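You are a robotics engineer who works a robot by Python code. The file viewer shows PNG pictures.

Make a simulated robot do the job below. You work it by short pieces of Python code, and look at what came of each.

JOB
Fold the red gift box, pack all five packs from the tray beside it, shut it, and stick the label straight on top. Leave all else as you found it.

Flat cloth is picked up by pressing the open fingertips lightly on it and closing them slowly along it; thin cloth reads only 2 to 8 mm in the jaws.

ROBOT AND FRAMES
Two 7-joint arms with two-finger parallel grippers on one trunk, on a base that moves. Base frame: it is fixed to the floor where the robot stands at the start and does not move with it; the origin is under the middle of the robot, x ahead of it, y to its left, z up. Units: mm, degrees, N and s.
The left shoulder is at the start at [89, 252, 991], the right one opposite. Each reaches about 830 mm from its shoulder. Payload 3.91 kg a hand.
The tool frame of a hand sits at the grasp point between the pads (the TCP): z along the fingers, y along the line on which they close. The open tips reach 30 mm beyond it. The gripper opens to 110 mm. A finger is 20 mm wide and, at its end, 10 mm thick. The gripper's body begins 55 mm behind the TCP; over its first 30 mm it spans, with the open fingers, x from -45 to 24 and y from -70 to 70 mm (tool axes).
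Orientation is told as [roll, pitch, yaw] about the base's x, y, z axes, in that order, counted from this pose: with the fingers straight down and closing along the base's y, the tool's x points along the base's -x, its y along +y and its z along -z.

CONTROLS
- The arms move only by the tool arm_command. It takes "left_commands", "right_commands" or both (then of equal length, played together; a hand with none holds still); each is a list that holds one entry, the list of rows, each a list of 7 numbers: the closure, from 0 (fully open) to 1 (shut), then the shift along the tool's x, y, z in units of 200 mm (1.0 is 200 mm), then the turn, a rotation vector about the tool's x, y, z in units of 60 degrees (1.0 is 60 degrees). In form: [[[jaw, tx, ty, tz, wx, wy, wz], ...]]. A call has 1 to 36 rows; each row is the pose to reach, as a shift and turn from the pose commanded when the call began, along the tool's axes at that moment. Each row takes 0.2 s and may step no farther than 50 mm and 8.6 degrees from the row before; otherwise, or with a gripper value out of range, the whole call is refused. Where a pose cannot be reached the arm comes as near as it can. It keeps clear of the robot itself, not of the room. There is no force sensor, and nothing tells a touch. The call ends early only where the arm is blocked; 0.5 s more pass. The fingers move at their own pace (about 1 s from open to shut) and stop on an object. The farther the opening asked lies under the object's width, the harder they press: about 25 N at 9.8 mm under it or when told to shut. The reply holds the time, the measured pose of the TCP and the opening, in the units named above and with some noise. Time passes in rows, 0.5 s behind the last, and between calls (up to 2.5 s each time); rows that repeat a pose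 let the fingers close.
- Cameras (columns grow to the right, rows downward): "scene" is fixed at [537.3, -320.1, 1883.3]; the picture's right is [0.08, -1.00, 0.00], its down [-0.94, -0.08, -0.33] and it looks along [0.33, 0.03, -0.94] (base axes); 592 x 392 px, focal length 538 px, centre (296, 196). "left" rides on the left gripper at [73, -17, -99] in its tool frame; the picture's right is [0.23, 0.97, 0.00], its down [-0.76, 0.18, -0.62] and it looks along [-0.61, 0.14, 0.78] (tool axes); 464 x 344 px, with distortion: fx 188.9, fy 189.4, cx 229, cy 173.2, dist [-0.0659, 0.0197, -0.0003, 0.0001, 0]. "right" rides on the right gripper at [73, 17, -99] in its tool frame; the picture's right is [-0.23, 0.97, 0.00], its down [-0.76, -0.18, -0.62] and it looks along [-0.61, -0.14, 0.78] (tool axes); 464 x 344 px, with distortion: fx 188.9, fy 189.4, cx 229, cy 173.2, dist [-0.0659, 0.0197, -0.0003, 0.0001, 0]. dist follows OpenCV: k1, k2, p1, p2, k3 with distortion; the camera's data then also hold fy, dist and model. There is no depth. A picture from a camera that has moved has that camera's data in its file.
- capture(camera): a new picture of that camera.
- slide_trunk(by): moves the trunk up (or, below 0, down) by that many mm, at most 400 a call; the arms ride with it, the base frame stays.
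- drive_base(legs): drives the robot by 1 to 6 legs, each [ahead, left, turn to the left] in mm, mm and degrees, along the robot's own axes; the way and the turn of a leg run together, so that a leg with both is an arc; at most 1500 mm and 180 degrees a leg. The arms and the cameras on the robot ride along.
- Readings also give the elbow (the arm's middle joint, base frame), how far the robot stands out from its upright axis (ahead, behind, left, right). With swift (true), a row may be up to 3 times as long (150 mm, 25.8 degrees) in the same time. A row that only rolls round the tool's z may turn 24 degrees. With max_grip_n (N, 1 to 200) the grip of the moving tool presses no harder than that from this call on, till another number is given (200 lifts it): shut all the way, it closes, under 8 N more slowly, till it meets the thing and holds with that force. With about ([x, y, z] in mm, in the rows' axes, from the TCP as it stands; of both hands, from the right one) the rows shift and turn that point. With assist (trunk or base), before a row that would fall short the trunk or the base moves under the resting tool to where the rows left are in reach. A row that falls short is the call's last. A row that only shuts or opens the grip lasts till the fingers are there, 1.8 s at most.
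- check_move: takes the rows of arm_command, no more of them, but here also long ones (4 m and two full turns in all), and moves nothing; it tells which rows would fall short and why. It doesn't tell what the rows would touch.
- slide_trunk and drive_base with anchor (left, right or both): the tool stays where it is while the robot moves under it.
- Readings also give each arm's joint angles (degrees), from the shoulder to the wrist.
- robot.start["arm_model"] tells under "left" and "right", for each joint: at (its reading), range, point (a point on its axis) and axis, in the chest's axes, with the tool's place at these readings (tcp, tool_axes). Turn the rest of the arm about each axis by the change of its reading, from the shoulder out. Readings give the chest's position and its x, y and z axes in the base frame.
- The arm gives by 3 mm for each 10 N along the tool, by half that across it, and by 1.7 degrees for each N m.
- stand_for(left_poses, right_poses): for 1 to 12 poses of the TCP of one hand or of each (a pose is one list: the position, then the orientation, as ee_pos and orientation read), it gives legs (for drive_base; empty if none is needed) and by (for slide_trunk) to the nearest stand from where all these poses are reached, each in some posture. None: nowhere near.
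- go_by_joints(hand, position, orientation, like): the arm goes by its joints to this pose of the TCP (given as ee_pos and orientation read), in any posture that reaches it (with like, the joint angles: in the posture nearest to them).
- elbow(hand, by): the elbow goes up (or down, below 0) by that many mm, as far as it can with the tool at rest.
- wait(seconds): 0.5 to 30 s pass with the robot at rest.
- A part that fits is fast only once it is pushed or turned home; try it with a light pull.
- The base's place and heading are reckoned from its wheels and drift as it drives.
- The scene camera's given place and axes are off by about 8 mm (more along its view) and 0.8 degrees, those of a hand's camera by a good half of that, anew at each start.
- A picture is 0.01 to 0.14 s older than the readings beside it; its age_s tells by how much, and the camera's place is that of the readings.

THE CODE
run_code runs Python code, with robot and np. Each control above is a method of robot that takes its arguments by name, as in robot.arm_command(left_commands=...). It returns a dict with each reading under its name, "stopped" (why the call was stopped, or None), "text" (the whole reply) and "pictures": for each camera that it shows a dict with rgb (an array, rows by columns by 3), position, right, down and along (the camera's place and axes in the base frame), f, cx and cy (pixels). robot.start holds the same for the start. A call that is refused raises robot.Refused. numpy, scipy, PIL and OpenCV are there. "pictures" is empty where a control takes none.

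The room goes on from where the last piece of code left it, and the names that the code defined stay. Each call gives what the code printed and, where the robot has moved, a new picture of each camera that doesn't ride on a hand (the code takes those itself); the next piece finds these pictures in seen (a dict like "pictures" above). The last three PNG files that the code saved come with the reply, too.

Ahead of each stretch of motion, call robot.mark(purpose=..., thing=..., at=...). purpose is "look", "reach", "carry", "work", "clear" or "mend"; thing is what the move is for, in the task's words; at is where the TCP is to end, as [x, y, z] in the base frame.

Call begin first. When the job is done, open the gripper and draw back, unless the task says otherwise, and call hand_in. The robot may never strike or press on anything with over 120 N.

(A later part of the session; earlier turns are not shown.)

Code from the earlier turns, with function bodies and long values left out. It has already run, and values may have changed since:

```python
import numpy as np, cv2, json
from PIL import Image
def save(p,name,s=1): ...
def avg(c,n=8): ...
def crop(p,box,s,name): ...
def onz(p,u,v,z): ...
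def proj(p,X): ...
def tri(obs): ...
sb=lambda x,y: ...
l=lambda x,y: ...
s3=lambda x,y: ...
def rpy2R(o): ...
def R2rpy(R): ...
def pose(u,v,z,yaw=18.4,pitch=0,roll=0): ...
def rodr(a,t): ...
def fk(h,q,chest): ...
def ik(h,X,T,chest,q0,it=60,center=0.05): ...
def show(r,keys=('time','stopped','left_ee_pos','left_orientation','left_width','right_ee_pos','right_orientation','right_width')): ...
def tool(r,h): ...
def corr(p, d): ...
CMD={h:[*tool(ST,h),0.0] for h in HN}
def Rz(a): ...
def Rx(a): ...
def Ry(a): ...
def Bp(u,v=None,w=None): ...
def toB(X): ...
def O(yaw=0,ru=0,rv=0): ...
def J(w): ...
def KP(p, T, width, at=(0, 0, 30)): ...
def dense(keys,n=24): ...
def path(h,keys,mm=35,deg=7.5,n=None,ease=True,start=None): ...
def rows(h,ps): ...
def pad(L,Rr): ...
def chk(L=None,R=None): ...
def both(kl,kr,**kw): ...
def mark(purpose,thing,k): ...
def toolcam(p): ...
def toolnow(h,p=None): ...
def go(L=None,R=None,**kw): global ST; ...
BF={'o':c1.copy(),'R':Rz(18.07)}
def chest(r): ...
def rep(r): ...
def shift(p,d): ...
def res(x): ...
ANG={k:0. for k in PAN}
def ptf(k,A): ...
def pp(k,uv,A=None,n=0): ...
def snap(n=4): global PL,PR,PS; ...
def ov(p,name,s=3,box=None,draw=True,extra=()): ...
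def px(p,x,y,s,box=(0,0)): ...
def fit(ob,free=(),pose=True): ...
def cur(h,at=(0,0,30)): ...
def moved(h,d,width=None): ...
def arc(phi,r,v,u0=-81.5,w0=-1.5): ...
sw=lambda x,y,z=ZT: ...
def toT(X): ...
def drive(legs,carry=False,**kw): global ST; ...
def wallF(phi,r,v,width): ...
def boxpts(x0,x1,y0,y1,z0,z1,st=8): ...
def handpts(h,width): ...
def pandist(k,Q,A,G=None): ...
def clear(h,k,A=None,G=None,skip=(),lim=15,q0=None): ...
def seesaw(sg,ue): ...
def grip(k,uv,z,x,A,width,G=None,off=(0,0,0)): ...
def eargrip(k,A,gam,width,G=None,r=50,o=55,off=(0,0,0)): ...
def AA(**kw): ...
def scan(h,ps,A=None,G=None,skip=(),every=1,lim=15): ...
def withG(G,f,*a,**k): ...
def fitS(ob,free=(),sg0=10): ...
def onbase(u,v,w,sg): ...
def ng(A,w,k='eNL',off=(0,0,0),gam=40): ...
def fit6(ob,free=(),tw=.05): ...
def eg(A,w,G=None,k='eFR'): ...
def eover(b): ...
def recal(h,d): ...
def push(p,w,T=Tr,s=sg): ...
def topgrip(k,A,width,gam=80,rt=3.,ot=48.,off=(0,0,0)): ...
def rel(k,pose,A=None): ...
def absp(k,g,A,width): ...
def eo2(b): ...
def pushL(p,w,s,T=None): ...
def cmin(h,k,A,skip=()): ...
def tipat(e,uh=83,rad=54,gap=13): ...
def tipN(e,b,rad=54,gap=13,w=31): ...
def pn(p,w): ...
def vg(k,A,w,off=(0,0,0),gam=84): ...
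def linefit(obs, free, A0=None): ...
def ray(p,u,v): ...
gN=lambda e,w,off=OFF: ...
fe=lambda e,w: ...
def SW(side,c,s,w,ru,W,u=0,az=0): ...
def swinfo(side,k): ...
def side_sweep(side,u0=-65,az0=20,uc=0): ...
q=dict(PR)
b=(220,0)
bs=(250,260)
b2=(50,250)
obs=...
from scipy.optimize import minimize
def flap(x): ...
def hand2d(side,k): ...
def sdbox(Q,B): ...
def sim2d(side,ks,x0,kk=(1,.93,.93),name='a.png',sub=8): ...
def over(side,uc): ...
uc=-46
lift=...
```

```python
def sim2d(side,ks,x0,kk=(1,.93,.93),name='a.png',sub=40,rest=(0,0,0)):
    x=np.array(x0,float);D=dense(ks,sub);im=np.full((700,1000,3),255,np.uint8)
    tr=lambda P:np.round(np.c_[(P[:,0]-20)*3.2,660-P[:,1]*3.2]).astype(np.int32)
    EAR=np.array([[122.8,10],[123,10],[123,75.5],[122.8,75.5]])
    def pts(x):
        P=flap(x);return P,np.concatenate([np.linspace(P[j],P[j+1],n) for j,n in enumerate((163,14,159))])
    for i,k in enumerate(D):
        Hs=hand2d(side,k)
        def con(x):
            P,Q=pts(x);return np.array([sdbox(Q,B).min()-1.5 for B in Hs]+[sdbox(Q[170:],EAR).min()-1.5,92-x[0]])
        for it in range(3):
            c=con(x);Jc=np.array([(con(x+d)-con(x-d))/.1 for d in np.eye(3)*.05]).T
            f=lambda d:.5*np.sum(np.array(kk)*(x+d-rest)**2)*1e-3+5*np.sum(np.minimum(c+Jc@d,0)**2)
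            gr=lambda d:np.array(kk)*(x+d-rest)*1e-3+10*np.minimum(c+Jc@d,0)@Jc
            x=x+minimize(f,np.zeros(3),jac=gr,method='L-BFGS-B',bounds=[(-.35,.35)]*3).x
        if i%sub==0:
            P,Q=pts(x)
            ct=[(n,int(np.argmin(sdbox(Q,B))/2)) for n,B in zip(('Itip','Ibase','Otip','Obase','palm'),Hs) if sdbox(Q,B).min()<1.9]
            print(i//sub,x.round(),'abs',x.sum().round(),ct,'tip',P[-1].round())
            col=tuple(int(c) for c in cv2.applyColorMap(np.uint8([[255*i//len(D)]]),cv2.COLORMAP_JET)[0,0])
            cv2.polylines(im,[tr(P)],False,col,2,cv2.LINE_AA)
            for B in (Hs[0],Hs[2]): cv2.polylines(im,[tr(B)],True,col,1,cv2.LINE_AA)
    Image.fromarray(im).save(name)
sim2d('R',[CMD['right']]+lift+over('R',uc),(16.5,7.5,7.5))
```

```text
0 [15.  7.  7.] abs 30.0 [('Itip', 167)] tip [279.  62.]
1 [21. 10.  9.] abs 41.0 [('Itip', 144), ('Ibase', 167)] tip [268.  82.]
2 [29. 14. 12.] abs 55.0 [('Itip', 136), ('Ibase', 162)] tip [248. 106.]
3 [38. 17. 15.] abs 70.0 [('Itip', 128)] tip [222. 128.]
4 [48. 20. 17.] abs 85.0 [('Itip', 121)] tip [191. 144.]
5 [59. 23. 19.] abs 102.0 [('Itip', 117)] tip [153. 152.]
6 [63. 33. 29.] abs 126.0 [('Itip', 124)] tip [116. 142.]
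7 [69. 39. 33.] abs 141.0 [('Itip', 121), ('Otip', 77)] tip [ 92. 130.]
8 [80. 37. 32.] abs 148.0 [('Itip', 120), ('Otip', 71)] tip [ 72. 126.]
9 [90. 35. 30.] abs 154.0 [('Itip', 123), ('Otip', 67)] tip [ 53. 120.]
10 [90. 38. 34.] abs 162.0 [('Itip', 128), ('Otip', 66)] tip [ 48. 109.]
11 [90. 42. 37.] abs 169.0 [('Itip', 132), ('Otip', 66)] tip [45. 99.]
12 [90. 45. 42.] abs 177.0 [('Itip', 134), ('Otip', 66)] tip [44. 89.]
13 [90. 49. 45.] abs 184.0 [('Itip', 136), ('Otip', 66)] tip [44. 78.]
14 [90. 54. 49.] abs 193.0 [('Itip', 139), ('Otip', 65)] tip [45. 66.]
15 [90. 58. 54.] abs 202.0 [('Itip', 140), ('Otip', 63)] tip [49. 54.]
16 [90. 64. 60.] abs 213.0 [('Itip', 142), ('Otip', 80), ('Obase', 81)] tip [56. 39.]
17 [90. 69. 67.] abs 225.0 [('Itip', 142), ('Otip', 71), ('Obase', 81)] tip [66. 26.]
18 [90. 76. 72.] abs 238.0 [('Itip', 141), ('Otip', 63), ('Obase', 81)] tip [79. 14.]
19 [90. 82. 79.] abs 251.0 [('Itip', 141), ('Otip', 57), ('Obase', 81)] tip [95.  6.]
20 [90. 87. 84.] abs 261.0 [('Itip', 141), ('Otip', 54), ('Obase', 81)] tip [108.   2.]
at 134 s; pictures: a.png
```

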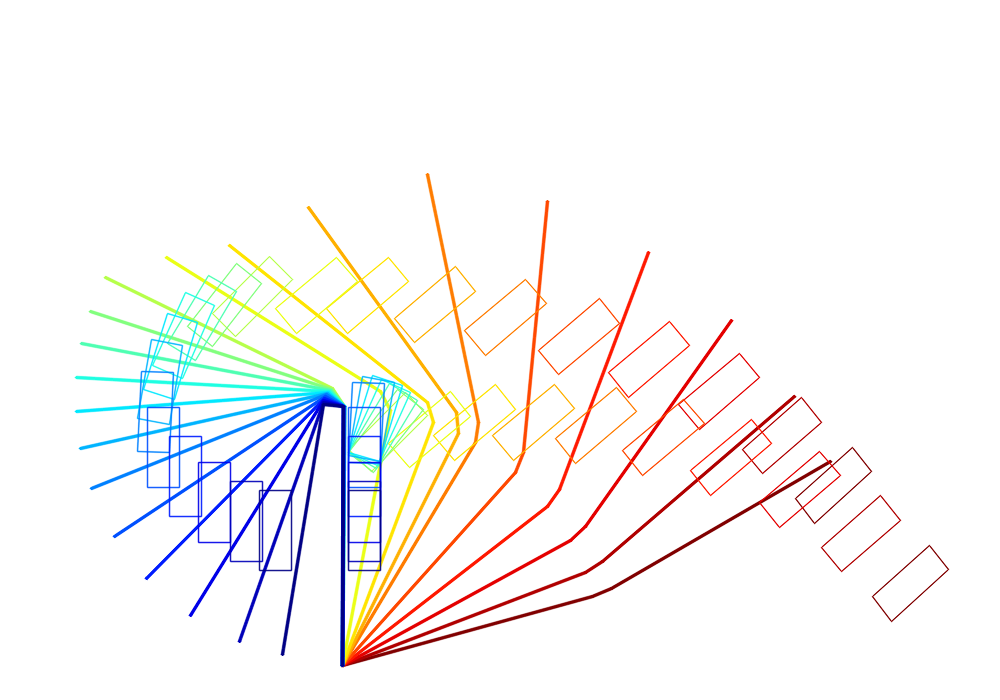

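```python
def over(side,uc):
    return [SW(side,'O',128.8,wo,ru,W,uc) for wo,ru,W in ((58,46,72),(60,39,66),(62,32,62),(63,25,59),(63,18,57),(63,11,57),(61,4,56),(54,0,53),(45,0,46),(37,0,37),(31,0,27),(28,0,18))]
LF=((251,69,32,-68,16),(229,88,38,-63,11),(203,104,50,-58,6),(174,115,62,-53,2),(144,121,72,-49,0),(116,122,76,uc,0),(92,119,76,uc,0))
lift=[SW('R','U',s,w,50,W,u,az) for s,w,W,u,az in LF]
for k in lift:
    i=swinfo('R',k);U=np.array(i['U'][1:])-[127,-1.5];r=np.linalg.norm(U);be=np.arccos((r*r-81**2-70**2)/2/81/70);t=np.arctan2(U[1],U[0])-np.arcsin(70*np.sin(be)/r)
    Oo=np.array(i['O'][1:])-[127,-1.5]
    print(i,'stick: t1 %.0f beta %.0f'%(np.degrees(t),np.degrees(be)),'O r %.0f ang %.0f'%(np.linalg.norm(Oo),np.degrees(np.arctan2(Oo[1],Oo[0]))),clear('right',k,skip=('iwR','swR','stR'),lim=15))
OV=over('R',uc)
sim2d('R',[CMD['right']]+lift+OV,(16.5,7.5,7.5))
print([clear('right',k,AA(swR=90,stR=90,iwR=60,eNR=90,eFR=90),skip=('iwR','swR','stR'),lim=12) for k in OV[6:]])
chk(R=lift+OV)
```

```text
{'U': [-68, 251, 69], 'I': [-70, 257, 61], 'O': [-75, 277, 37]} stick: t1 12 beta 38 O r 155 ang 14 {}
{'U': [-63, 229, 88], 'I': [-64, 235, 80], 'O': [-69, 259, 51]} stick: t1 17 beta 52 O r 142 ang 22 {}
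{'U': [-58, 203, 104], 'I': [-59, 209, 96], 'O': [-62, 241, 58]} stick: t1 26 beta 61 O r 129 ang 28 {}
{'U': [-53, 174, 115], 'I': [-53, 180, 107], 'O': [-55, 220, 60]} stick: t1 37 beta 68 O r 111 ang 33 {}
{'U': [-49, 144, 121], 'I': [-49, 150, 113], 'O': [-49, 197, 58]} stick: t1 50 beta 70 O r 92 ang 40 {}
{'U': [-46, 116, 122], 'I': [-46, 122, 114], 'O': [-46, 171, 56]} stick: t1 63 beta 70 O r 72 ang 53 {}
{'U': [-46, 92, 119], 'I': [-46, 98, 111], 'O': [-46, 147, 53]} stick: t1 75 beta 68 O r 58 ang 70 {'fin-eNR': 12}
0 [15.  7.  7.] abs 30.0 [('Itip', 167)] tip [279.  62.]
1 [22. 11. 10.] abs 42.0 [('Itip', 145)] tip [266.  85.]
2 [31. 15. 13.] abs 59.0 [('Itip', 140)] tip [242. 113.]
3 [41. 20. 17.] abs 78.0 [('Itip', 136)] tip [208. 134.]
4 [49. 27. 24.] abs 101.0 [('Itip', 138)] tip [167. 143.]
5 [48. 40. 37.] abs 125.0 [('Itip', 155)] tip [136. 130.]
6 [54. 45. 42.] abs 141.0 [('Itip', 156), ('Otip', 72)] tip [113. 120.]
7 [71. 42. 38.] abs 151.0 [('Itip', 149), ('Otip', 58)] tip [ 81. 119.]
8 [90. 33. 30.] abs 153.0 [('Itip', 140), ('Otip', 59)] tip [ 54. 121.]
9 [90. 38. 34.] abs 162.0 [('Itip', 137), ('Otip', 61)] tip [ 48. 110.]
10 [90. 42. 38.] abs 169.0 [('Itip', 136), ('Otip', 63)] tip [45. 99.]
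11 [90. 46. 42.] abs 177.0 [('Itip', 136), ('Otip', 64)] tip [44. 88.]
12 [90. 50. 46.] abs 185.0 [('Itip', 136), ('Otip', 64)] tip [44. 76.]
13 [90. 53. 50.] abs 193.0 [('Itip', 138), ('Otip', 64)] tip [45. 66.]
14 [90. 58. 54.] abs 202.0 [('Itip', 140), ('Otip', 62)] tip [49. 54.]
15 [90. 64. 60.] abs 213.0 [('Itip', 142), ('Otip', 80), ('Obase', 81)] tip [56. 39.]
16 [90. 69. 67.] abs 225.0 [('Itip', 141), ('Otip', 71), ('Obase', 81)] tip [66. 26.]
17 [90. 76. 72.] abs 238.0 [('Itip', 141), ('Otip', 63), ('Obase', 81)] tip [79. 14.]
18 [90. 81. 80.] abs 251.0 [('Itip', 141), ('Otip', 57), ('Obase', 81)] tip [95.  6.]
19 [90. 87. 84.] abs 261.0 [('Itip', 141), ('Otip', 54), ('Obase', 81)] tip [108.   2.]
["{'fin-eNR': 2}", "{'fin-eNR': 2}", "{'fin-eNR': 2}", "{'fin-eNR': 2}", "{'fin-eNR': 2}", "{'fin-eNR': 2}"]
CHECK every row is in reach
at 134 s; pictures: scene, a.png
```

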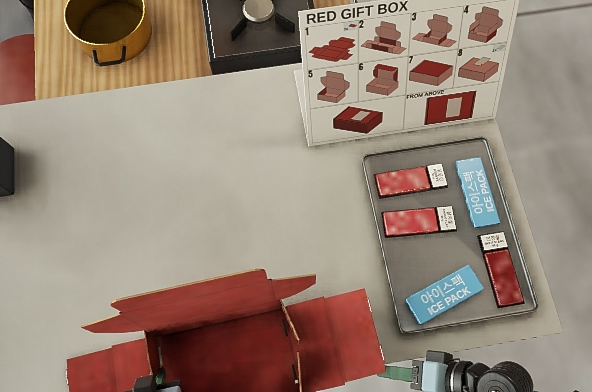

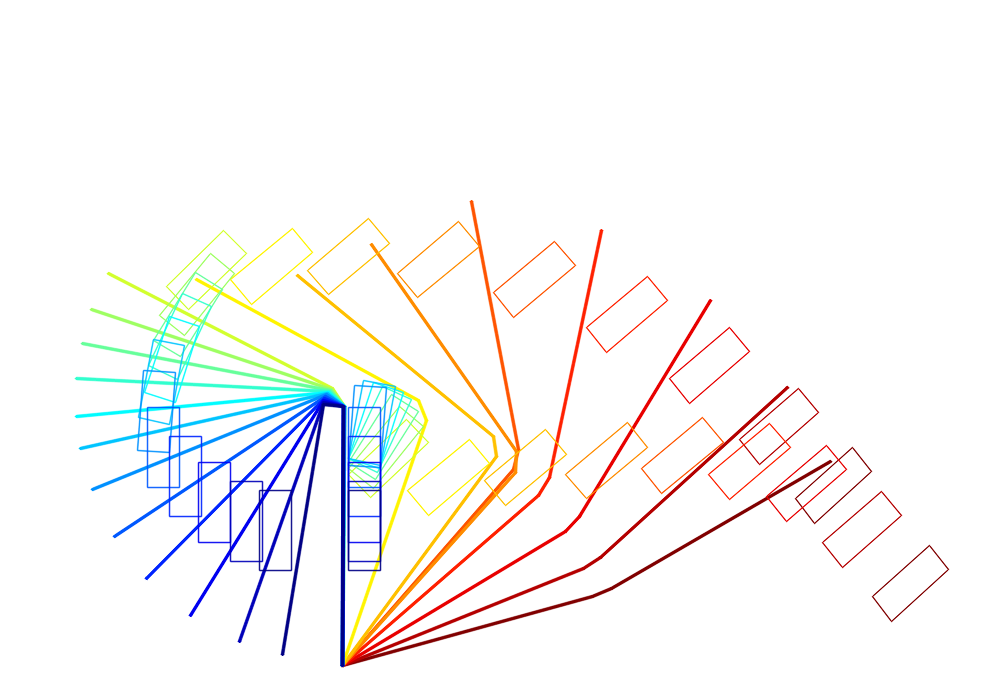

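```python
def over(side,uc):
    return [SW(side,'O',128.8,wo,ru,W,uc) for wo,ru,W in ((60,43,58),(62,36,58),(63,29,57),(63,22,57),(63,15,57),(62,8,57),(59,2,55),(53,0,52),(45,0,46),(37,0,37),(31,0,27),(28,0,18))]
LF=((251,67,50,32,-68,16),(229,83,51,37,-63,11),(204,96,53,45,-58,6),(177,104,55,53,-53,2),(151,107,56,58,-49,0),(128,105,55,59,uc,0),(108,105,53,59,uc,0),(90,110,49,58,uc,0))
lift=[SW('R','U',s,w,ru,W,u,az) for s,w,ru,W,u,az in LF]
for k in lift: print(swinfo('R',k))
OV=over('R',uc)
sim2d('R',[CMD['right']]+lift+OV[:3],(16.5,7.5,7.5))
chk(R=lift+OV)
```

```text
{'U': [-68, 251, 67], 'I': [-70, 257, 59], 'O': [-75, 277, 35]}
{'U': [-63, 229, 83], 'I': [-64, 235, 75], 'O': [-69, 258, 46]}
{'U': [-58, 204, 96], 'I': [-59, 210, 88], 'O': [-61, 237, 52]}
{'U': [-53, 177, 104], 'I': [-53, 183, 96], 'O': [-54, 213, 52]}
{'U': [-49, 151, 107], 'I': [-49, 157, 99], 'O': [-49, 189, 51]}
{'U': [-46, 128, 105], 'I': [-46, 134, 97], 'O': [-46, 168, 48]}
{'U': [-46, 108, 105], 'I': [-46, 114, 97], 'O': [-46, 150, 50]}
{'U': [-46, 90, 110], 'I': [-46, 97, 102], 'O': [-46, 135, 59]}
0 [15.  7.  7.] abs 30.0 [('Itip', 167)] tip [279.  62.]
1 [21. 11. 10.] abs 42.0 [('Itip', 144), ('Ibase', 167)] tip [267.  84.]
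2 [30. 14. 13.] abs 57.0 [('Itip', 136)] tip [245. 110.]
3 [41. 18. 15.] abs 74.0 [('Itip', 129)] tip [213. 133.]
4 [52. 23. 20.] abs 95.0 [('Itip', 123)] tip [172. 147.]
5 [60. 32. 28.] abs 120.0 [('Itip', 124)] tip [128. 144.]
6 [79. 27. 19.] abs 125.0 [('Itip', 112)] tip [ 95. 149.]
7 [91. 25. 18.] abs 133.0 [('Itip', 103)] tip [ 69. 143.]
8 [84. 38. 33.] abs 155.0 [('Itip', 128), ('Otip', 60)] tip [ 60. 118.]
9 [90. 38. 33.] abs 160.0 [('Itip', 128), ('Otip', 61)] tip [ 49. 111.]
10 [90. 41. 36.] abs 166.0 [('Itip', 131), ('Otip', 63)] tip [ 46. 103.]
11 [90. 44. 40.] abs 174.0 [('Itip', 133), ('Otip', 64)] tip [44. 93.]
CHECK every row is in reach
at 134 s; pictures: scene, a.png
```

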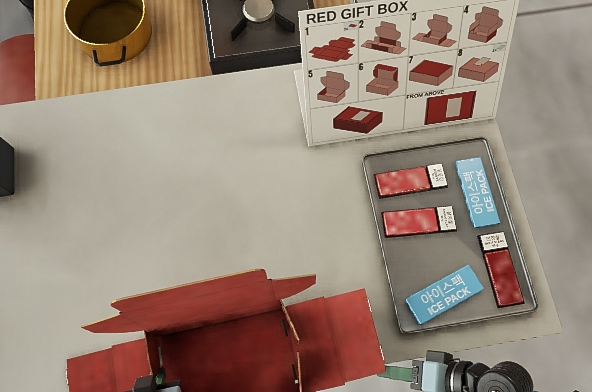

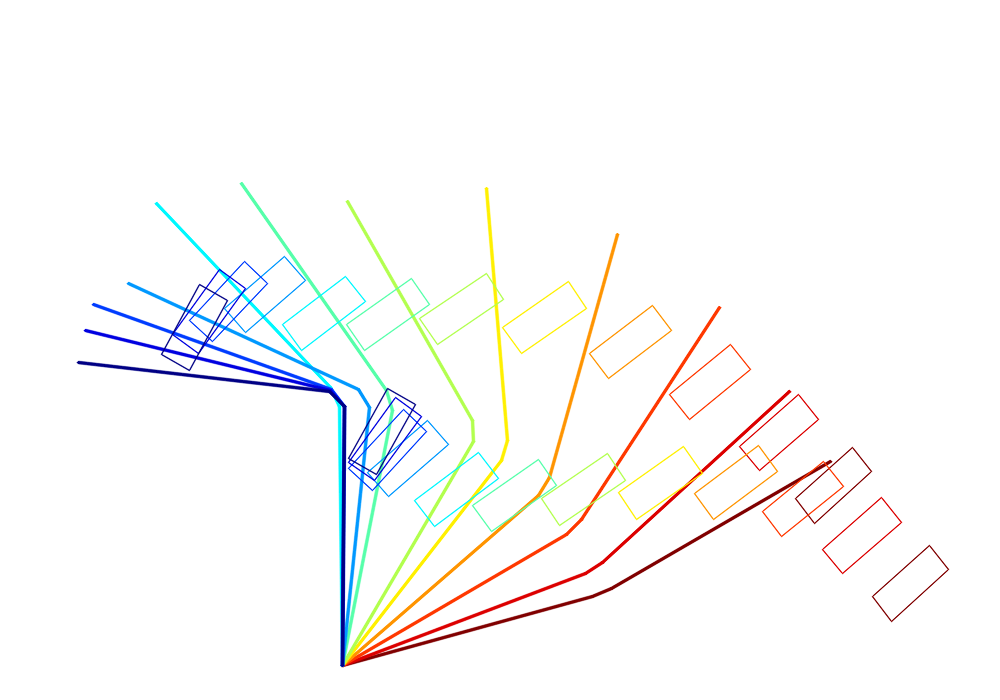

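```python
PE=path('right',lift[:5],mm=20,deg=6)
mark('work','right side wall of the box',PE[-1])
go(R=PE)
ANG.update(swR=55,stR=33,iwR=30)
snap();ov(PS,'c.png',3,(50,250,420,392));ov(PR,'b.png',2)
```

```text
t 136.0 rows 8
left tip [ 11.2 125.9  15.2] dev [0.5 0.6 3.3] cam [ 1.2 -0.8  1.1] fk [1.5 0.3 2.2] ang [ 0.   0.2 -0.2] w 2.6 q [ 98  33 -88 124  40 -90  86]
right tip [ -47.8 -171.7   75.8] dev [1.2 1.  1.1] cam [ 2.5  1.9 -0.6] fk [1.6 1.4 0. ] ang [ 0.2  0.1 -0.1] w 57.8 q [ 112   76 -103  119  -44   42 -166]
at 136 s; pictures: scene, c.png, b.png
```

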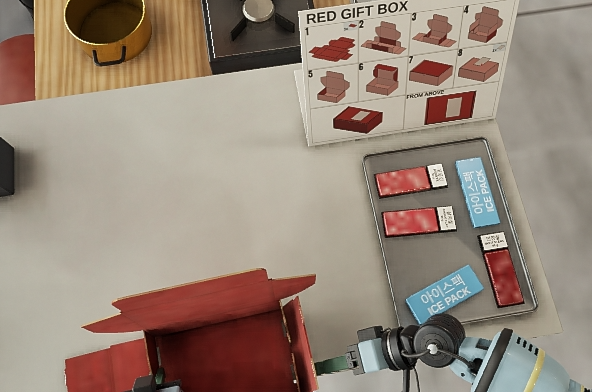

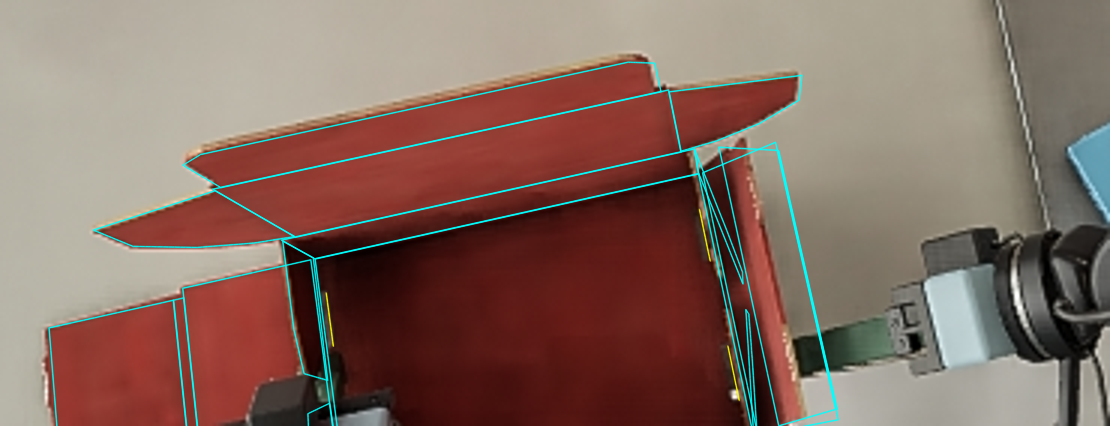

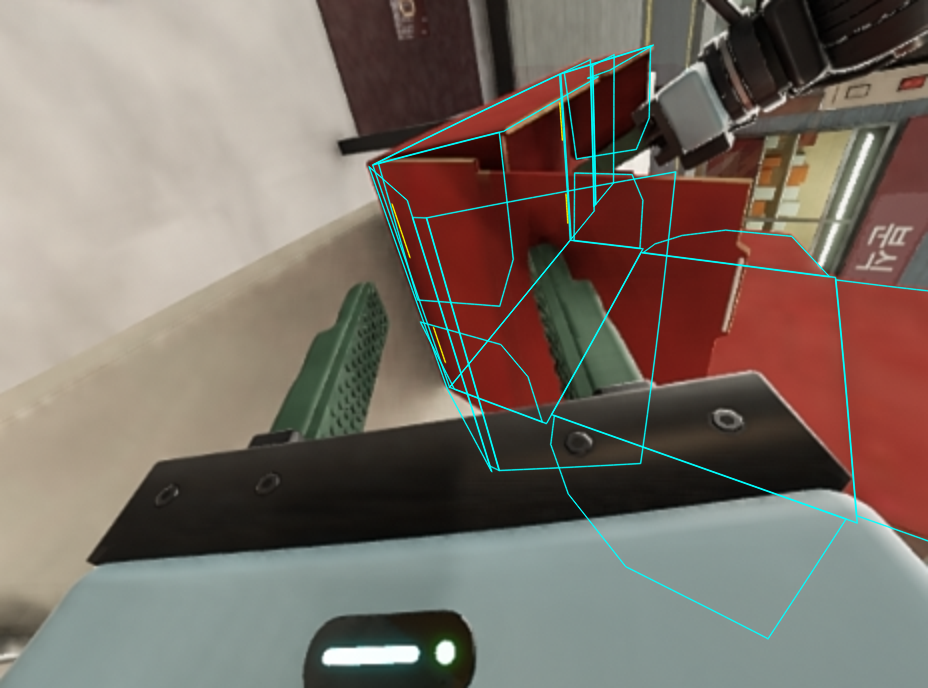

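```python
ANG.update(swR=72,stR=10,iwR=10)
fit([('swR',(-81.5,-208),px(PR,476,160,2)),('iwR',(-75.5,-292),px(PR,752,181,2)),('swR',(-81.5,-127),px(PR,372,164,2)),('swR',(81.5,-127),px(PR,450,388,2)),('front',(-160,-124.3),px(PR,504,132,2)),('front',(-160,124.3),px(PR,652,48,2)),
('wR',(288,-186.7),px(PS,798,74,3,b2)),('wL',(288,186.7),px(PS,94,231,3,b2)),('iwL',(75.5,292),px(PS,46,328,3,b2)),('swL',(81.5,208),px(PS,182,288,3,b2)),('iwR',(75.5,-292),px(PS,742,140,3,b2))],['swR','stR','back','front'])
ov(PR,'b.png',2);print(swinfo('R',CMD['right']))
```

```text
moved [-0.9  1.5  0. ] turn -0.17 o [ 558.  -191.1  803.2] yaw 16.56 {'swR': np.float64(74.5), 'stR': np.float64(4.0), 'back': np.float64(86.3), 'front': np.float64(86.2)} res [-0.1  3.5  2.7  0.1 -0.9 -0.7 -1.2 -0.5  1.1  0.1  0.7 -0.5  0.5  0.7 -1.2 -0.7  0.2 -0.1 -0.6  0.2  0.2 -0.5]
{'U': [-48, 153, 107], 'I': [-48, 158, 99], 'O': [-48, 191, 51]}
at 136 s; pictures: b.png
```

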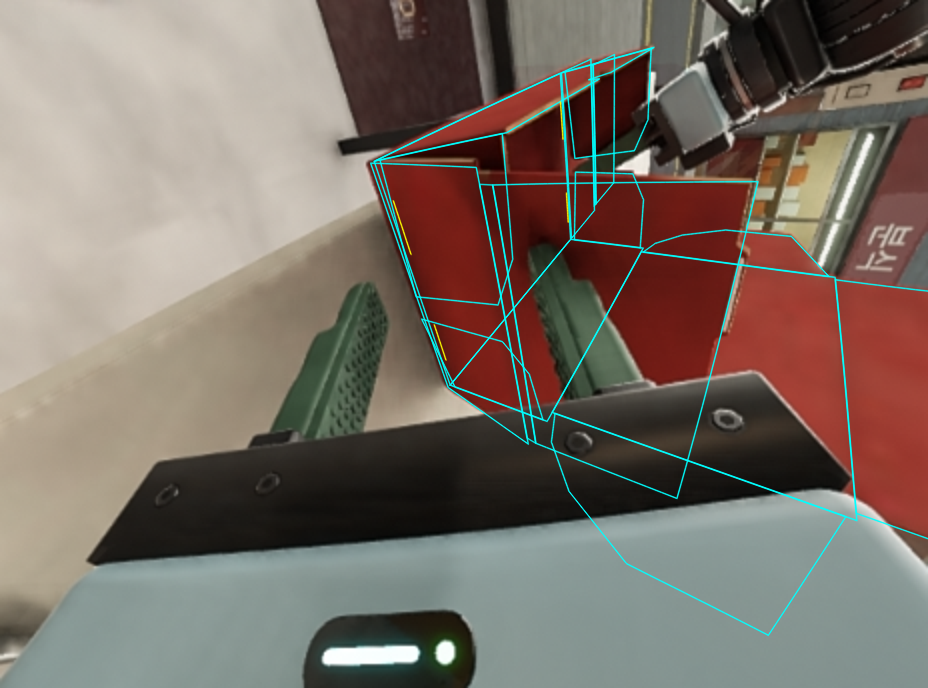

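```python
recal('right',(1.5,1.4,.3))
LG=[SW('R','U',s,w,ru,W,uc) for s,w,ru,W in ((141,121,55,60),(126,134,53,63),(111,140,52,66),(98,137,51,67),(87,130,50,67))]
PF=path('right',LG,mm=14,deg=5)
mark('work','right inner wall of the box',PF[-1])
go(R=PF)
ANG.update(swR=90,stR=20,iwR=20,eNR=90,eFR=90)
snap();ov(PS,'c.png',3,(50,250,420,392));ov(PR,'b.png',2)
```

```text
t 137.8 rows 7
left tip [ 11.5 123.9  15.2] dev [0.3 0.2 3.3] cam [ 1.5 -0.2  1.3] fk [-0.2 -0.1  2.8] ang [-0.3  0.2 -0.7] w 2.6 q [ 97  34 -88 124  40 -90  86]
right tip [ -45.9 -116.1   96. ] dev [ 0.  -1.2 -0.8] cam [ 1.4 -1.7 -1.5] fk [-0.5 -1.4 -0.4] ang [ 0.1 -0.1 -0.2] w 66.9 q [ 120   67 -106  124  -60   38 -142]
at 138 s; pictures: scene, c.png, b.png
```

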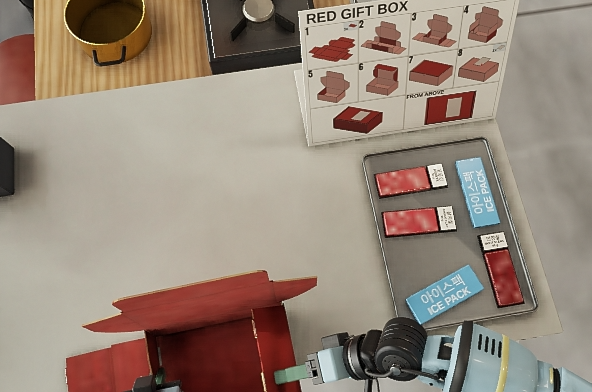

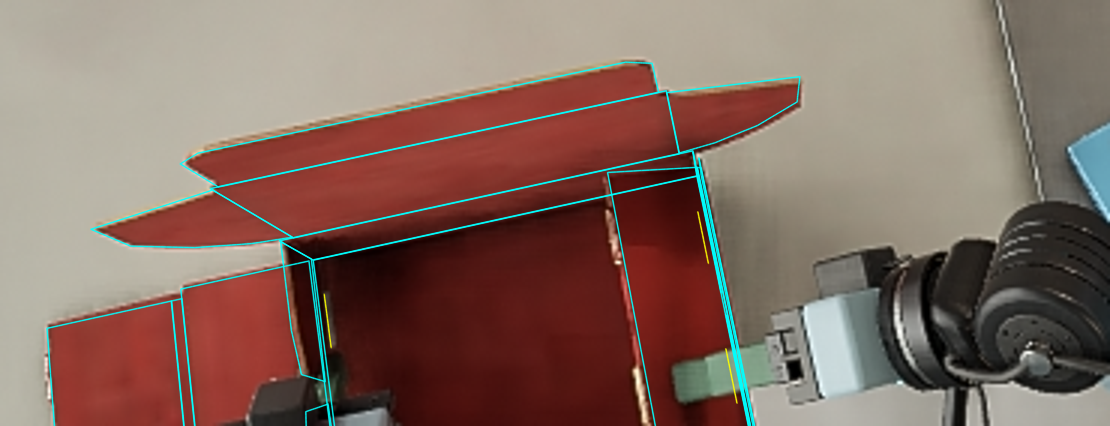

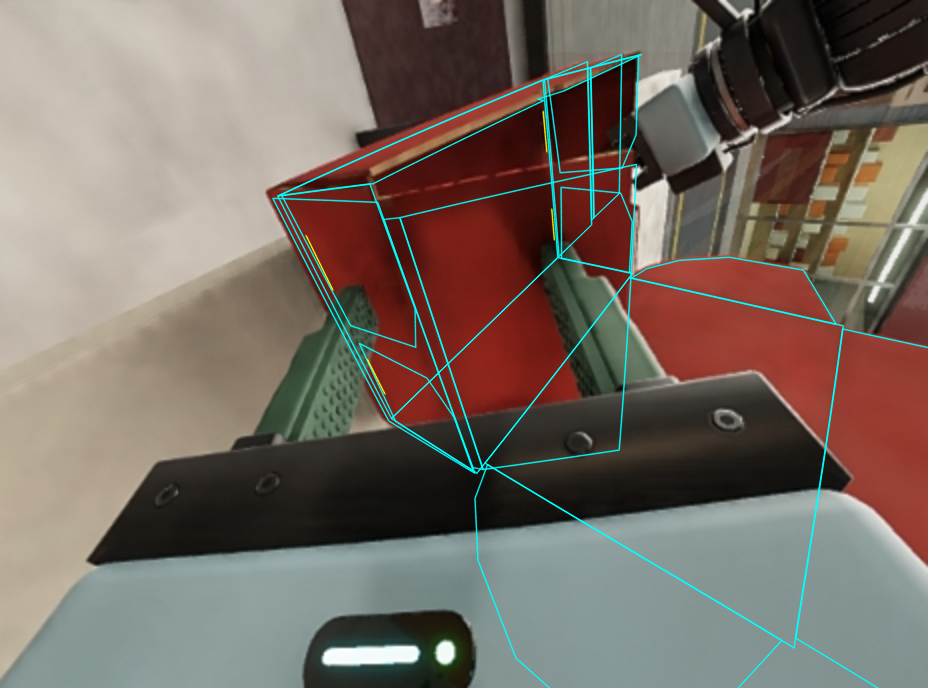

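```python
fit([('swR',(-81.5,-208),px(PR,375,184,2)),('iwR',(-75.5,-292),px(PR,632,151,2)),('swR',(-81.5,-127),px(PR,270,194,2)),('swR',(81.5,-127),px(PR,388,420,2)),('front',(-160,-124.3),px(PR,370,176,2)),('front',(-160,124.3),px(PR,638,53,2)),
('wR',(288,-186.7),px(PS,800,79,3,b2)),('wL',(288,186.7),px(PS,97,229,3,b2)),('iwL',(75.5,292),px(PS,47,324,3,b2)),('swL',(81.5,208),px(PS,183,286,3,b2)),('iwR',(75.5,-292),px(PS,604,175,3,b2))],['swR','stR','back','front'])
recal('right',(.3,-1.4,-.9))
ov(PR,'b.png',2);print(swinfo('R',CMD['right']))
OV=[SW('R','O',128.8,wo,ru,W,uc) for wo,ru,W in ((68,46,64),(65,40,61),(64,33,59),(63,26,57),(63,19,57),(63,12,57),(61,5,56),(57,1,54),(51,0,51),(44,0,45),(37,0,37))]
print([swinfo('R',k)['I'] for k in OV])
```

```text
moved [-1.8 -0.8  0. ] turn -0.5 o [ 556.5 -192.4  803.2] yaw 16.05 {'swR': np.float64(90.6), 'stR': np.float64(22.3), 'back': np.float64(86.1), 'front': np.float64(86.5)} res [ 0.5  4.1  0.1  0.5 -0.4 -1.1 -1.3 -0.3  0.1 -0.2  1.5  0.3  1.2  0.5 -1.1 -0.7  0.6  0.7 -0.1  0.7 -0.2  1. ]
{'U': [-43, 88, 129], 'I': [-43, 94, 121], 'O': [-43, 137, 70]}
[[-46, 84, 114], [-46, 82, 104], [-46, 79, 96], [-46, 78, 88], [-46, 75, 82], [-46, 73, 75], [-46, 73, 66], [-46, 75, 58], [-46, 78, 51], [-46, 84, 44], [-46, 92, 37]]
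at 138 s; pictures: b.png
```

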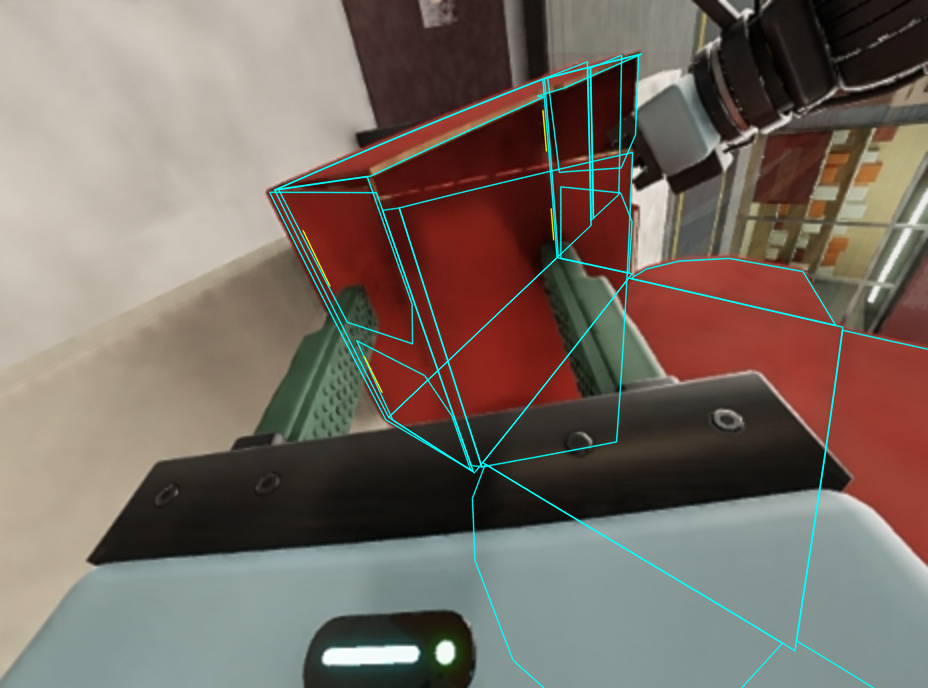

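```python
OV=[SW('R','O',129,wo,ru,W,uc) for wo,ru,W in ((68,46,63),(65,40,63),(64,33,59),(63,26,59),(63,19,59),(63,12,55),(61,5,55),(57,1,55),(51,0,51),(44,0,45),(37,0,37))]
mark('work','right inner wall of the box',OV[-1])
go(R=OV)
ANG.update(swR=90,stR=76,iwR=72)
snap();ov(PS,'c.png',3,(50,250,420,392));ov(PR,'b.png',2)
```

```text
t 140.5 rows 11
left tip [ 11.9 125.1  15. ] dev [0.  0.5 3.2] cam [1.1 0.1 1.2] fk [0.8 0.3 3.3] ang [-0.1  0.4 -0.7] w 2.6 q [ 98  33 -88 124  41 -90  86]
right tip [ -45.3 -109.9   38. ] dev [0.7 0.4 1. ] cam [0.1 1.  1.1] fk [ 0.5 -0.4  2.3] ang [ 0.3 -0.  -0.3] w 37.5 q [ 139   32 -122  122  -86   63  -93]
at 140 s; pictures: scene, c.png, b.png
```

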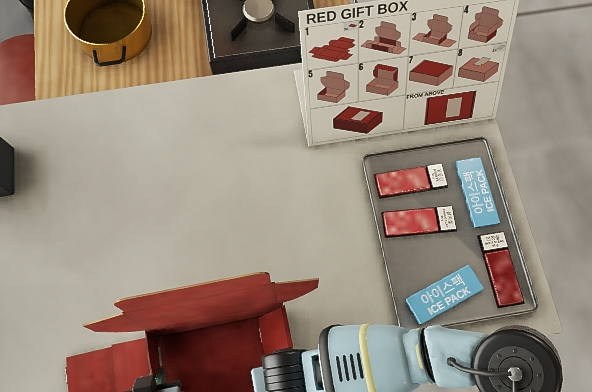

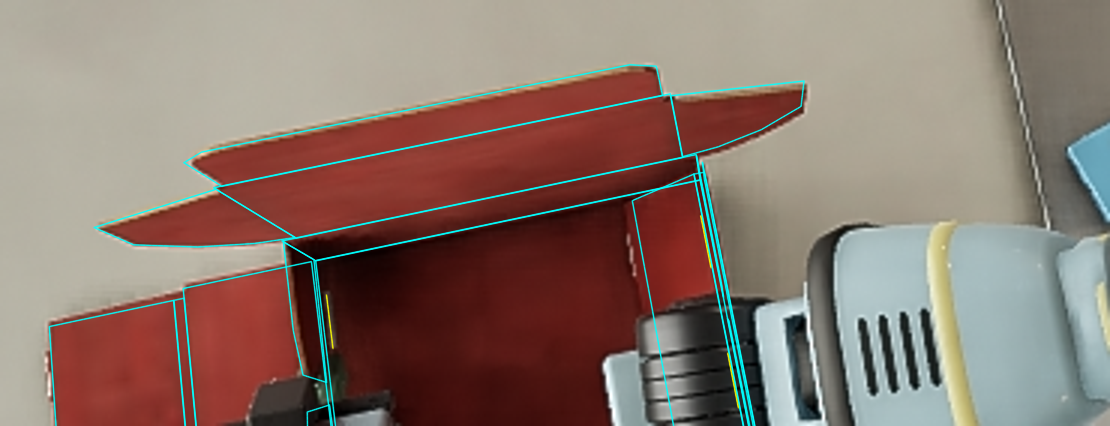

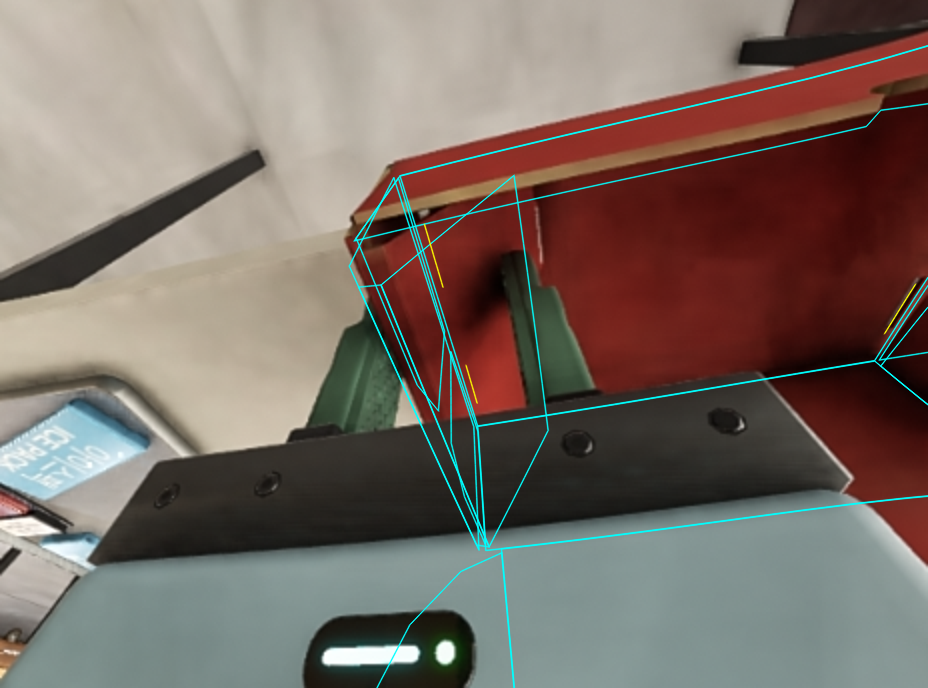

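```python
kc=KP((uc,-124.2,20),O(),0)
PG=[SW('R','O',129,29,0,33,uc),SW('R','O',129,21,0,28,uc),SW('R','O',129,20,0,21,uc),SW('R','O',129,20,0,15,uc),KP((uc,-124.2,20),O(),9),kc]
mark('work','right inner wall of the box',kc)
r=go(R=PG)
ANG.update(swR=90,stR=90,iwR=90)
snap();ov(PS,'c.png',3,(50,250,420,392));ov(PR,'b.png',3,(100,40,400,260),draw=False);print(r['text'])
```

```text
t 142.0 rows 6
left tip [ 11.7 125.1  14. ] dev [-0.2  0.4  2.2] cam [ 0.3 -0.3  1.4] fk [-0.5 -0.2  3.6] ang [ 0.   0.3 -0.4] w 2.6 q [ 98  33 -88 124  41 -90  86]
right tip [ -46.7 -118.7   28. ] dev [-0.9  4.8  8. ] cam [-0.7  4.7  6.7] fk [-0.7  5.   9.3] ang [ 1.4 -0.3 -0.2] w 22.0 q [ 138   34 -123  122  -88   62  -94]
time: 142.0
left_ee_pos: [518.8, -72.9, 843.3]
left_orientation: [0.0, -29.7, 15.5]
left_width: 2.6
left_joint angles: [97.7, 33.1, -87.5, 124.1, 40.6, -90.5, 86.2]
left_elbow: [302.3, 185.5, 1010.1]
right_ee_pos: [544.5, -320.1, 861.2]
right_orientation: [1.4, -0.3, 15.9]
right_width: 22.0
right_joint angles: [137.7, 34.4, -123.3, 122.5, -88.4, 61.6, -94.0]
right_elbow: [573.2, -599.7, 1193.3]
right joints allow a turn about the tool's z of: [270.0, -70.0]
trunk travel left (down, up): [-377.0, 138.0]
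robot x, y, heading: [111.8, -314.2, 18.8]
stands out: [488.0, 300.0, 471.0, 494.0]
chest position: [156.6, -297.0, 1122.1]
chest axes: [[0.8303, 0.2804, -0.4817], [-0.3204, 0.9473, -0.0009], [0.4561, 0.1551, 0.8763]]
at 142 s; pictures: scene, c.png, b.png
```

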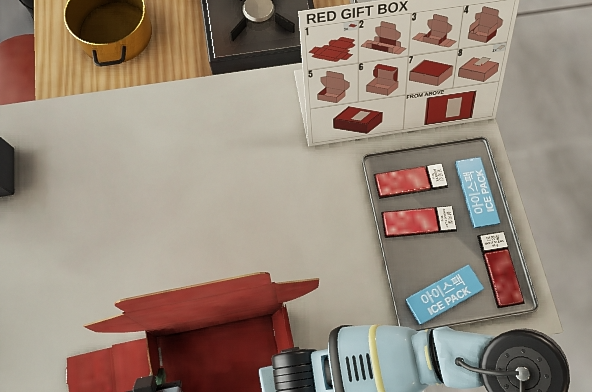

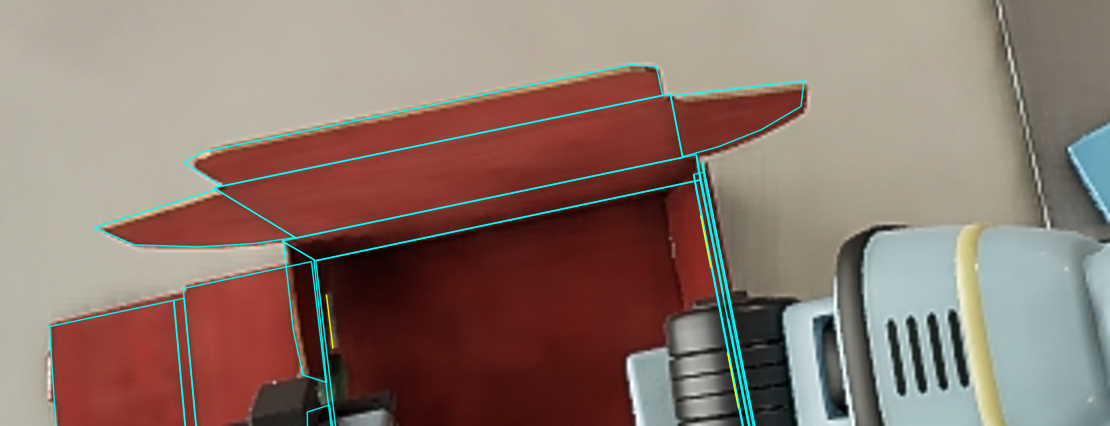

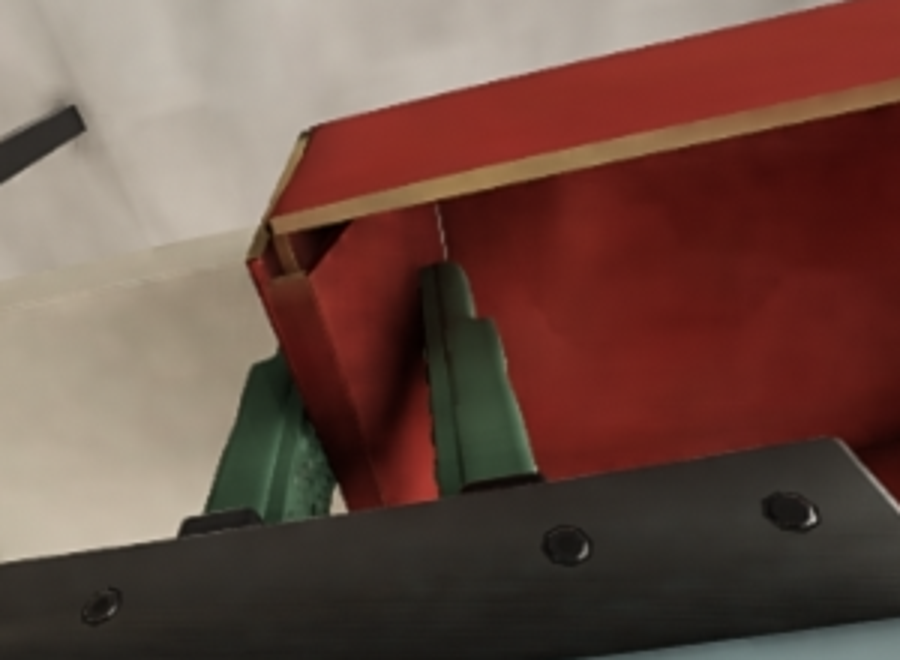

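```python
PH=[moved('right',(0,1.5,4)),moved('right',(0,2,8.5)),moved('right',(0,1,9.5)),moved('right',(0,0,9.5))]
mark('work','right inner wall of the box',PH[-1])
r=go(R=PH)
snap();ov(PS,'c.png',3,(50,250,420,392));ov(PR,'b.png',3,(100,40,400,260),draw=False);print(r['text'][:200])
```

```text
t 142.9 rows 4
left tip [ 11.  123.8  14.5] dev [-0.8 -0.7  2.7] cam [-0.3 -2.   2.3] fk [ 0.1 -1.   1.3] ang [-0.4  0.3 -0.7] w 2.6 q [ 98  33 -88 124  41 -90  86]
right tip [ -48.3 -121.4   31.6] dev [-2.4  2.3  2.1] cam [-1.9  2.3 -1.4] fk [-0.6  3.7  0.4] ang [ 0.9 -0.2 -0.4] w 21.3 q [ 138   34 -123  123  -88   62  -94]
time: 142.9
left_ee_pos: [518.5, -74.1, 843.8]
left_orientation: [-0.5, -29.7, 15.5]
left_width: 2.6
left_joint angles: [97.6, 33.2, -87.5, 124.3, 40.6, -90.2, 86.3]
left_elbow: [301.8, 185.0, 1006.5]
at 143 s; pictures: scene, c.png, b.png
```

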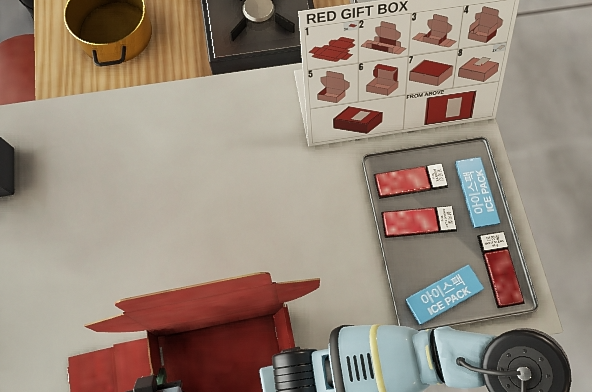

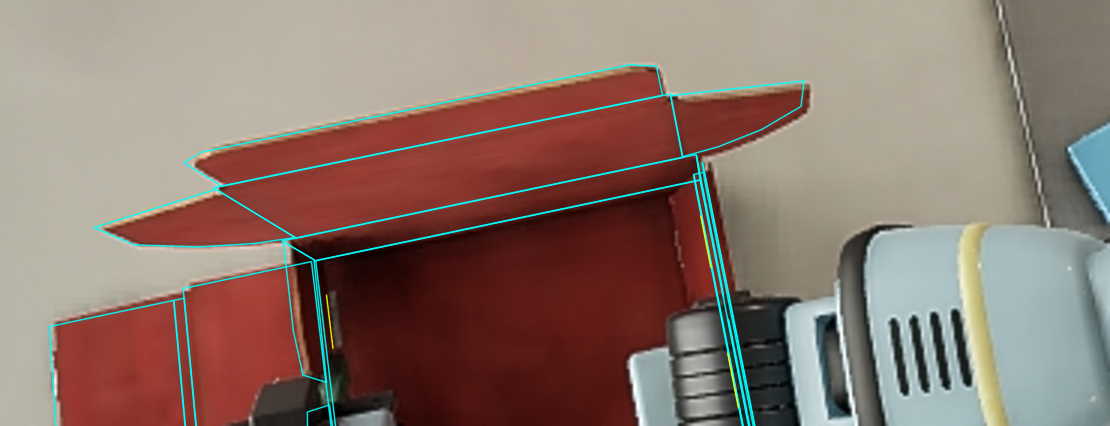

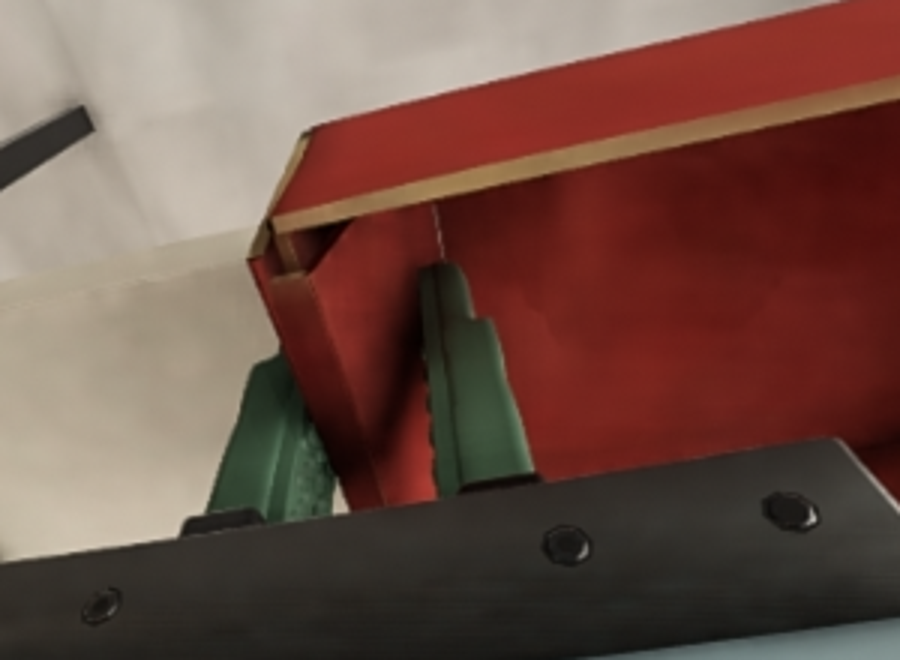

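```python
BF['o']=Bp(-1,-2.3,0)
def OP(side,sp,wtip,ru,W,u):
    # outer pad passes through (sp, 80); the lower of the two tips is at height wtip
    sg=-1 if side=='R' else 1;t=np.radians(ru)
    wo=wtip+max(0,-W*np.sin(t));so=sp-(80-wo)*np.tan(t)
    return SW(side,'O',so,wo,ru,W,u)
PI=[OP('R',129.3,30,0,27,uc),OP('R',129.3,27,-1,33,uc),OP('R',129.3,17,-2.5,39,uc),OP('R',129.3,7,-4,44,uc),OP('R',129.3,4,-4,44,uc)]
PJ=[OP('R',129.3,4,-4,W,uc) for W in (36,28,21,16)]
PJ.append([PJ[-1][0],PJ[-1][1],1.0])
for k in PI+PJ: print(swinfo('R',k))
mark('mend','tabs of the right inner wall',PJ[-1])
r=go(R=PI+PJ)
snap();ov(PS,'c.png',3,(50,250,420,392));ov(PR,'b.png',3,(100,40,400,260),draw=False);print(r['text'][-300:])
```

```text
{'U': [-46, 92, 30], 'I': [-46, 102, 30], 'O': [-46, 129, 30]}
{'U': [-46, 87, 27], 'I': [-46, 97, 27], 'O': [-46, 130, 28]}
{'U': [-46, 83, 17], 'I': [-46, 93, 17], 'O': [-46, 132, 19]}
{'U': [-46, 80, 6], 'I': [-46, 90, 7], 'O': [-46, 134, 10]}
{'U': [-46, 81, 3], 'I': [-46, 91, 4], 'O': [-46, 134, 7]}
{'U': [-46, 89, 3], 'I': [-46, 99, 4], 'O': [-46, 134, 7]}
{'U': [-46, 97, 3], 'I': [-46, 107, 4], 'O': [-46, 134, 6]}
{'U': [-46, 104, 3], 'I': [-46, 114, 4], 'O': [-46, 135, 5]}
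{'U': [-46, 109, 3], 'I': [-46, 119, 4], 'O': [-46, 135, 5]}
{'U': [-46, 117, 4], 'I': [-46, 127, 5], 'O': [-46, 127, 5]}
t 145.7 rows 10
left tip [ 11.9 126.8  14.6] dev [-1.  -0.1  2.8] cam [ 0.6 -0.3  0.5] fk [-1.  -0.7  2.4] ang [ 0.   0.3 -0.6] w 2.6 q [ 97  33 -88 124  40 -90  86]
right tip [ -47.7 -123.8    7.8] dev [-1.9  1.4  3.3] cam [-0.8 -0.2  1.5] fk [-1.8  1.   4.1] ang [ 2.7 -0.3 -0.3] w 9.3 q [ 135   32 -125  122  -92   62  -92]
about the tool's z of: [260.0, -80.0]
trunk travel left (down, up): [-377.0, 138.0]
robot x, y, heading: [111.8, -314.2, 18.8]
stands out: [488.0, 298.0, 470.0, 486.0]
chest position: [156.5, -298.0, 1125.3]
chest axes: [[0.8324, 0.2815, -0.4774], [-0.3202, 0.9473, 0.0002], [0.4523, 0.1527, 0.8787]]
at 146 s; pictures: scene, c.png, b.png
```

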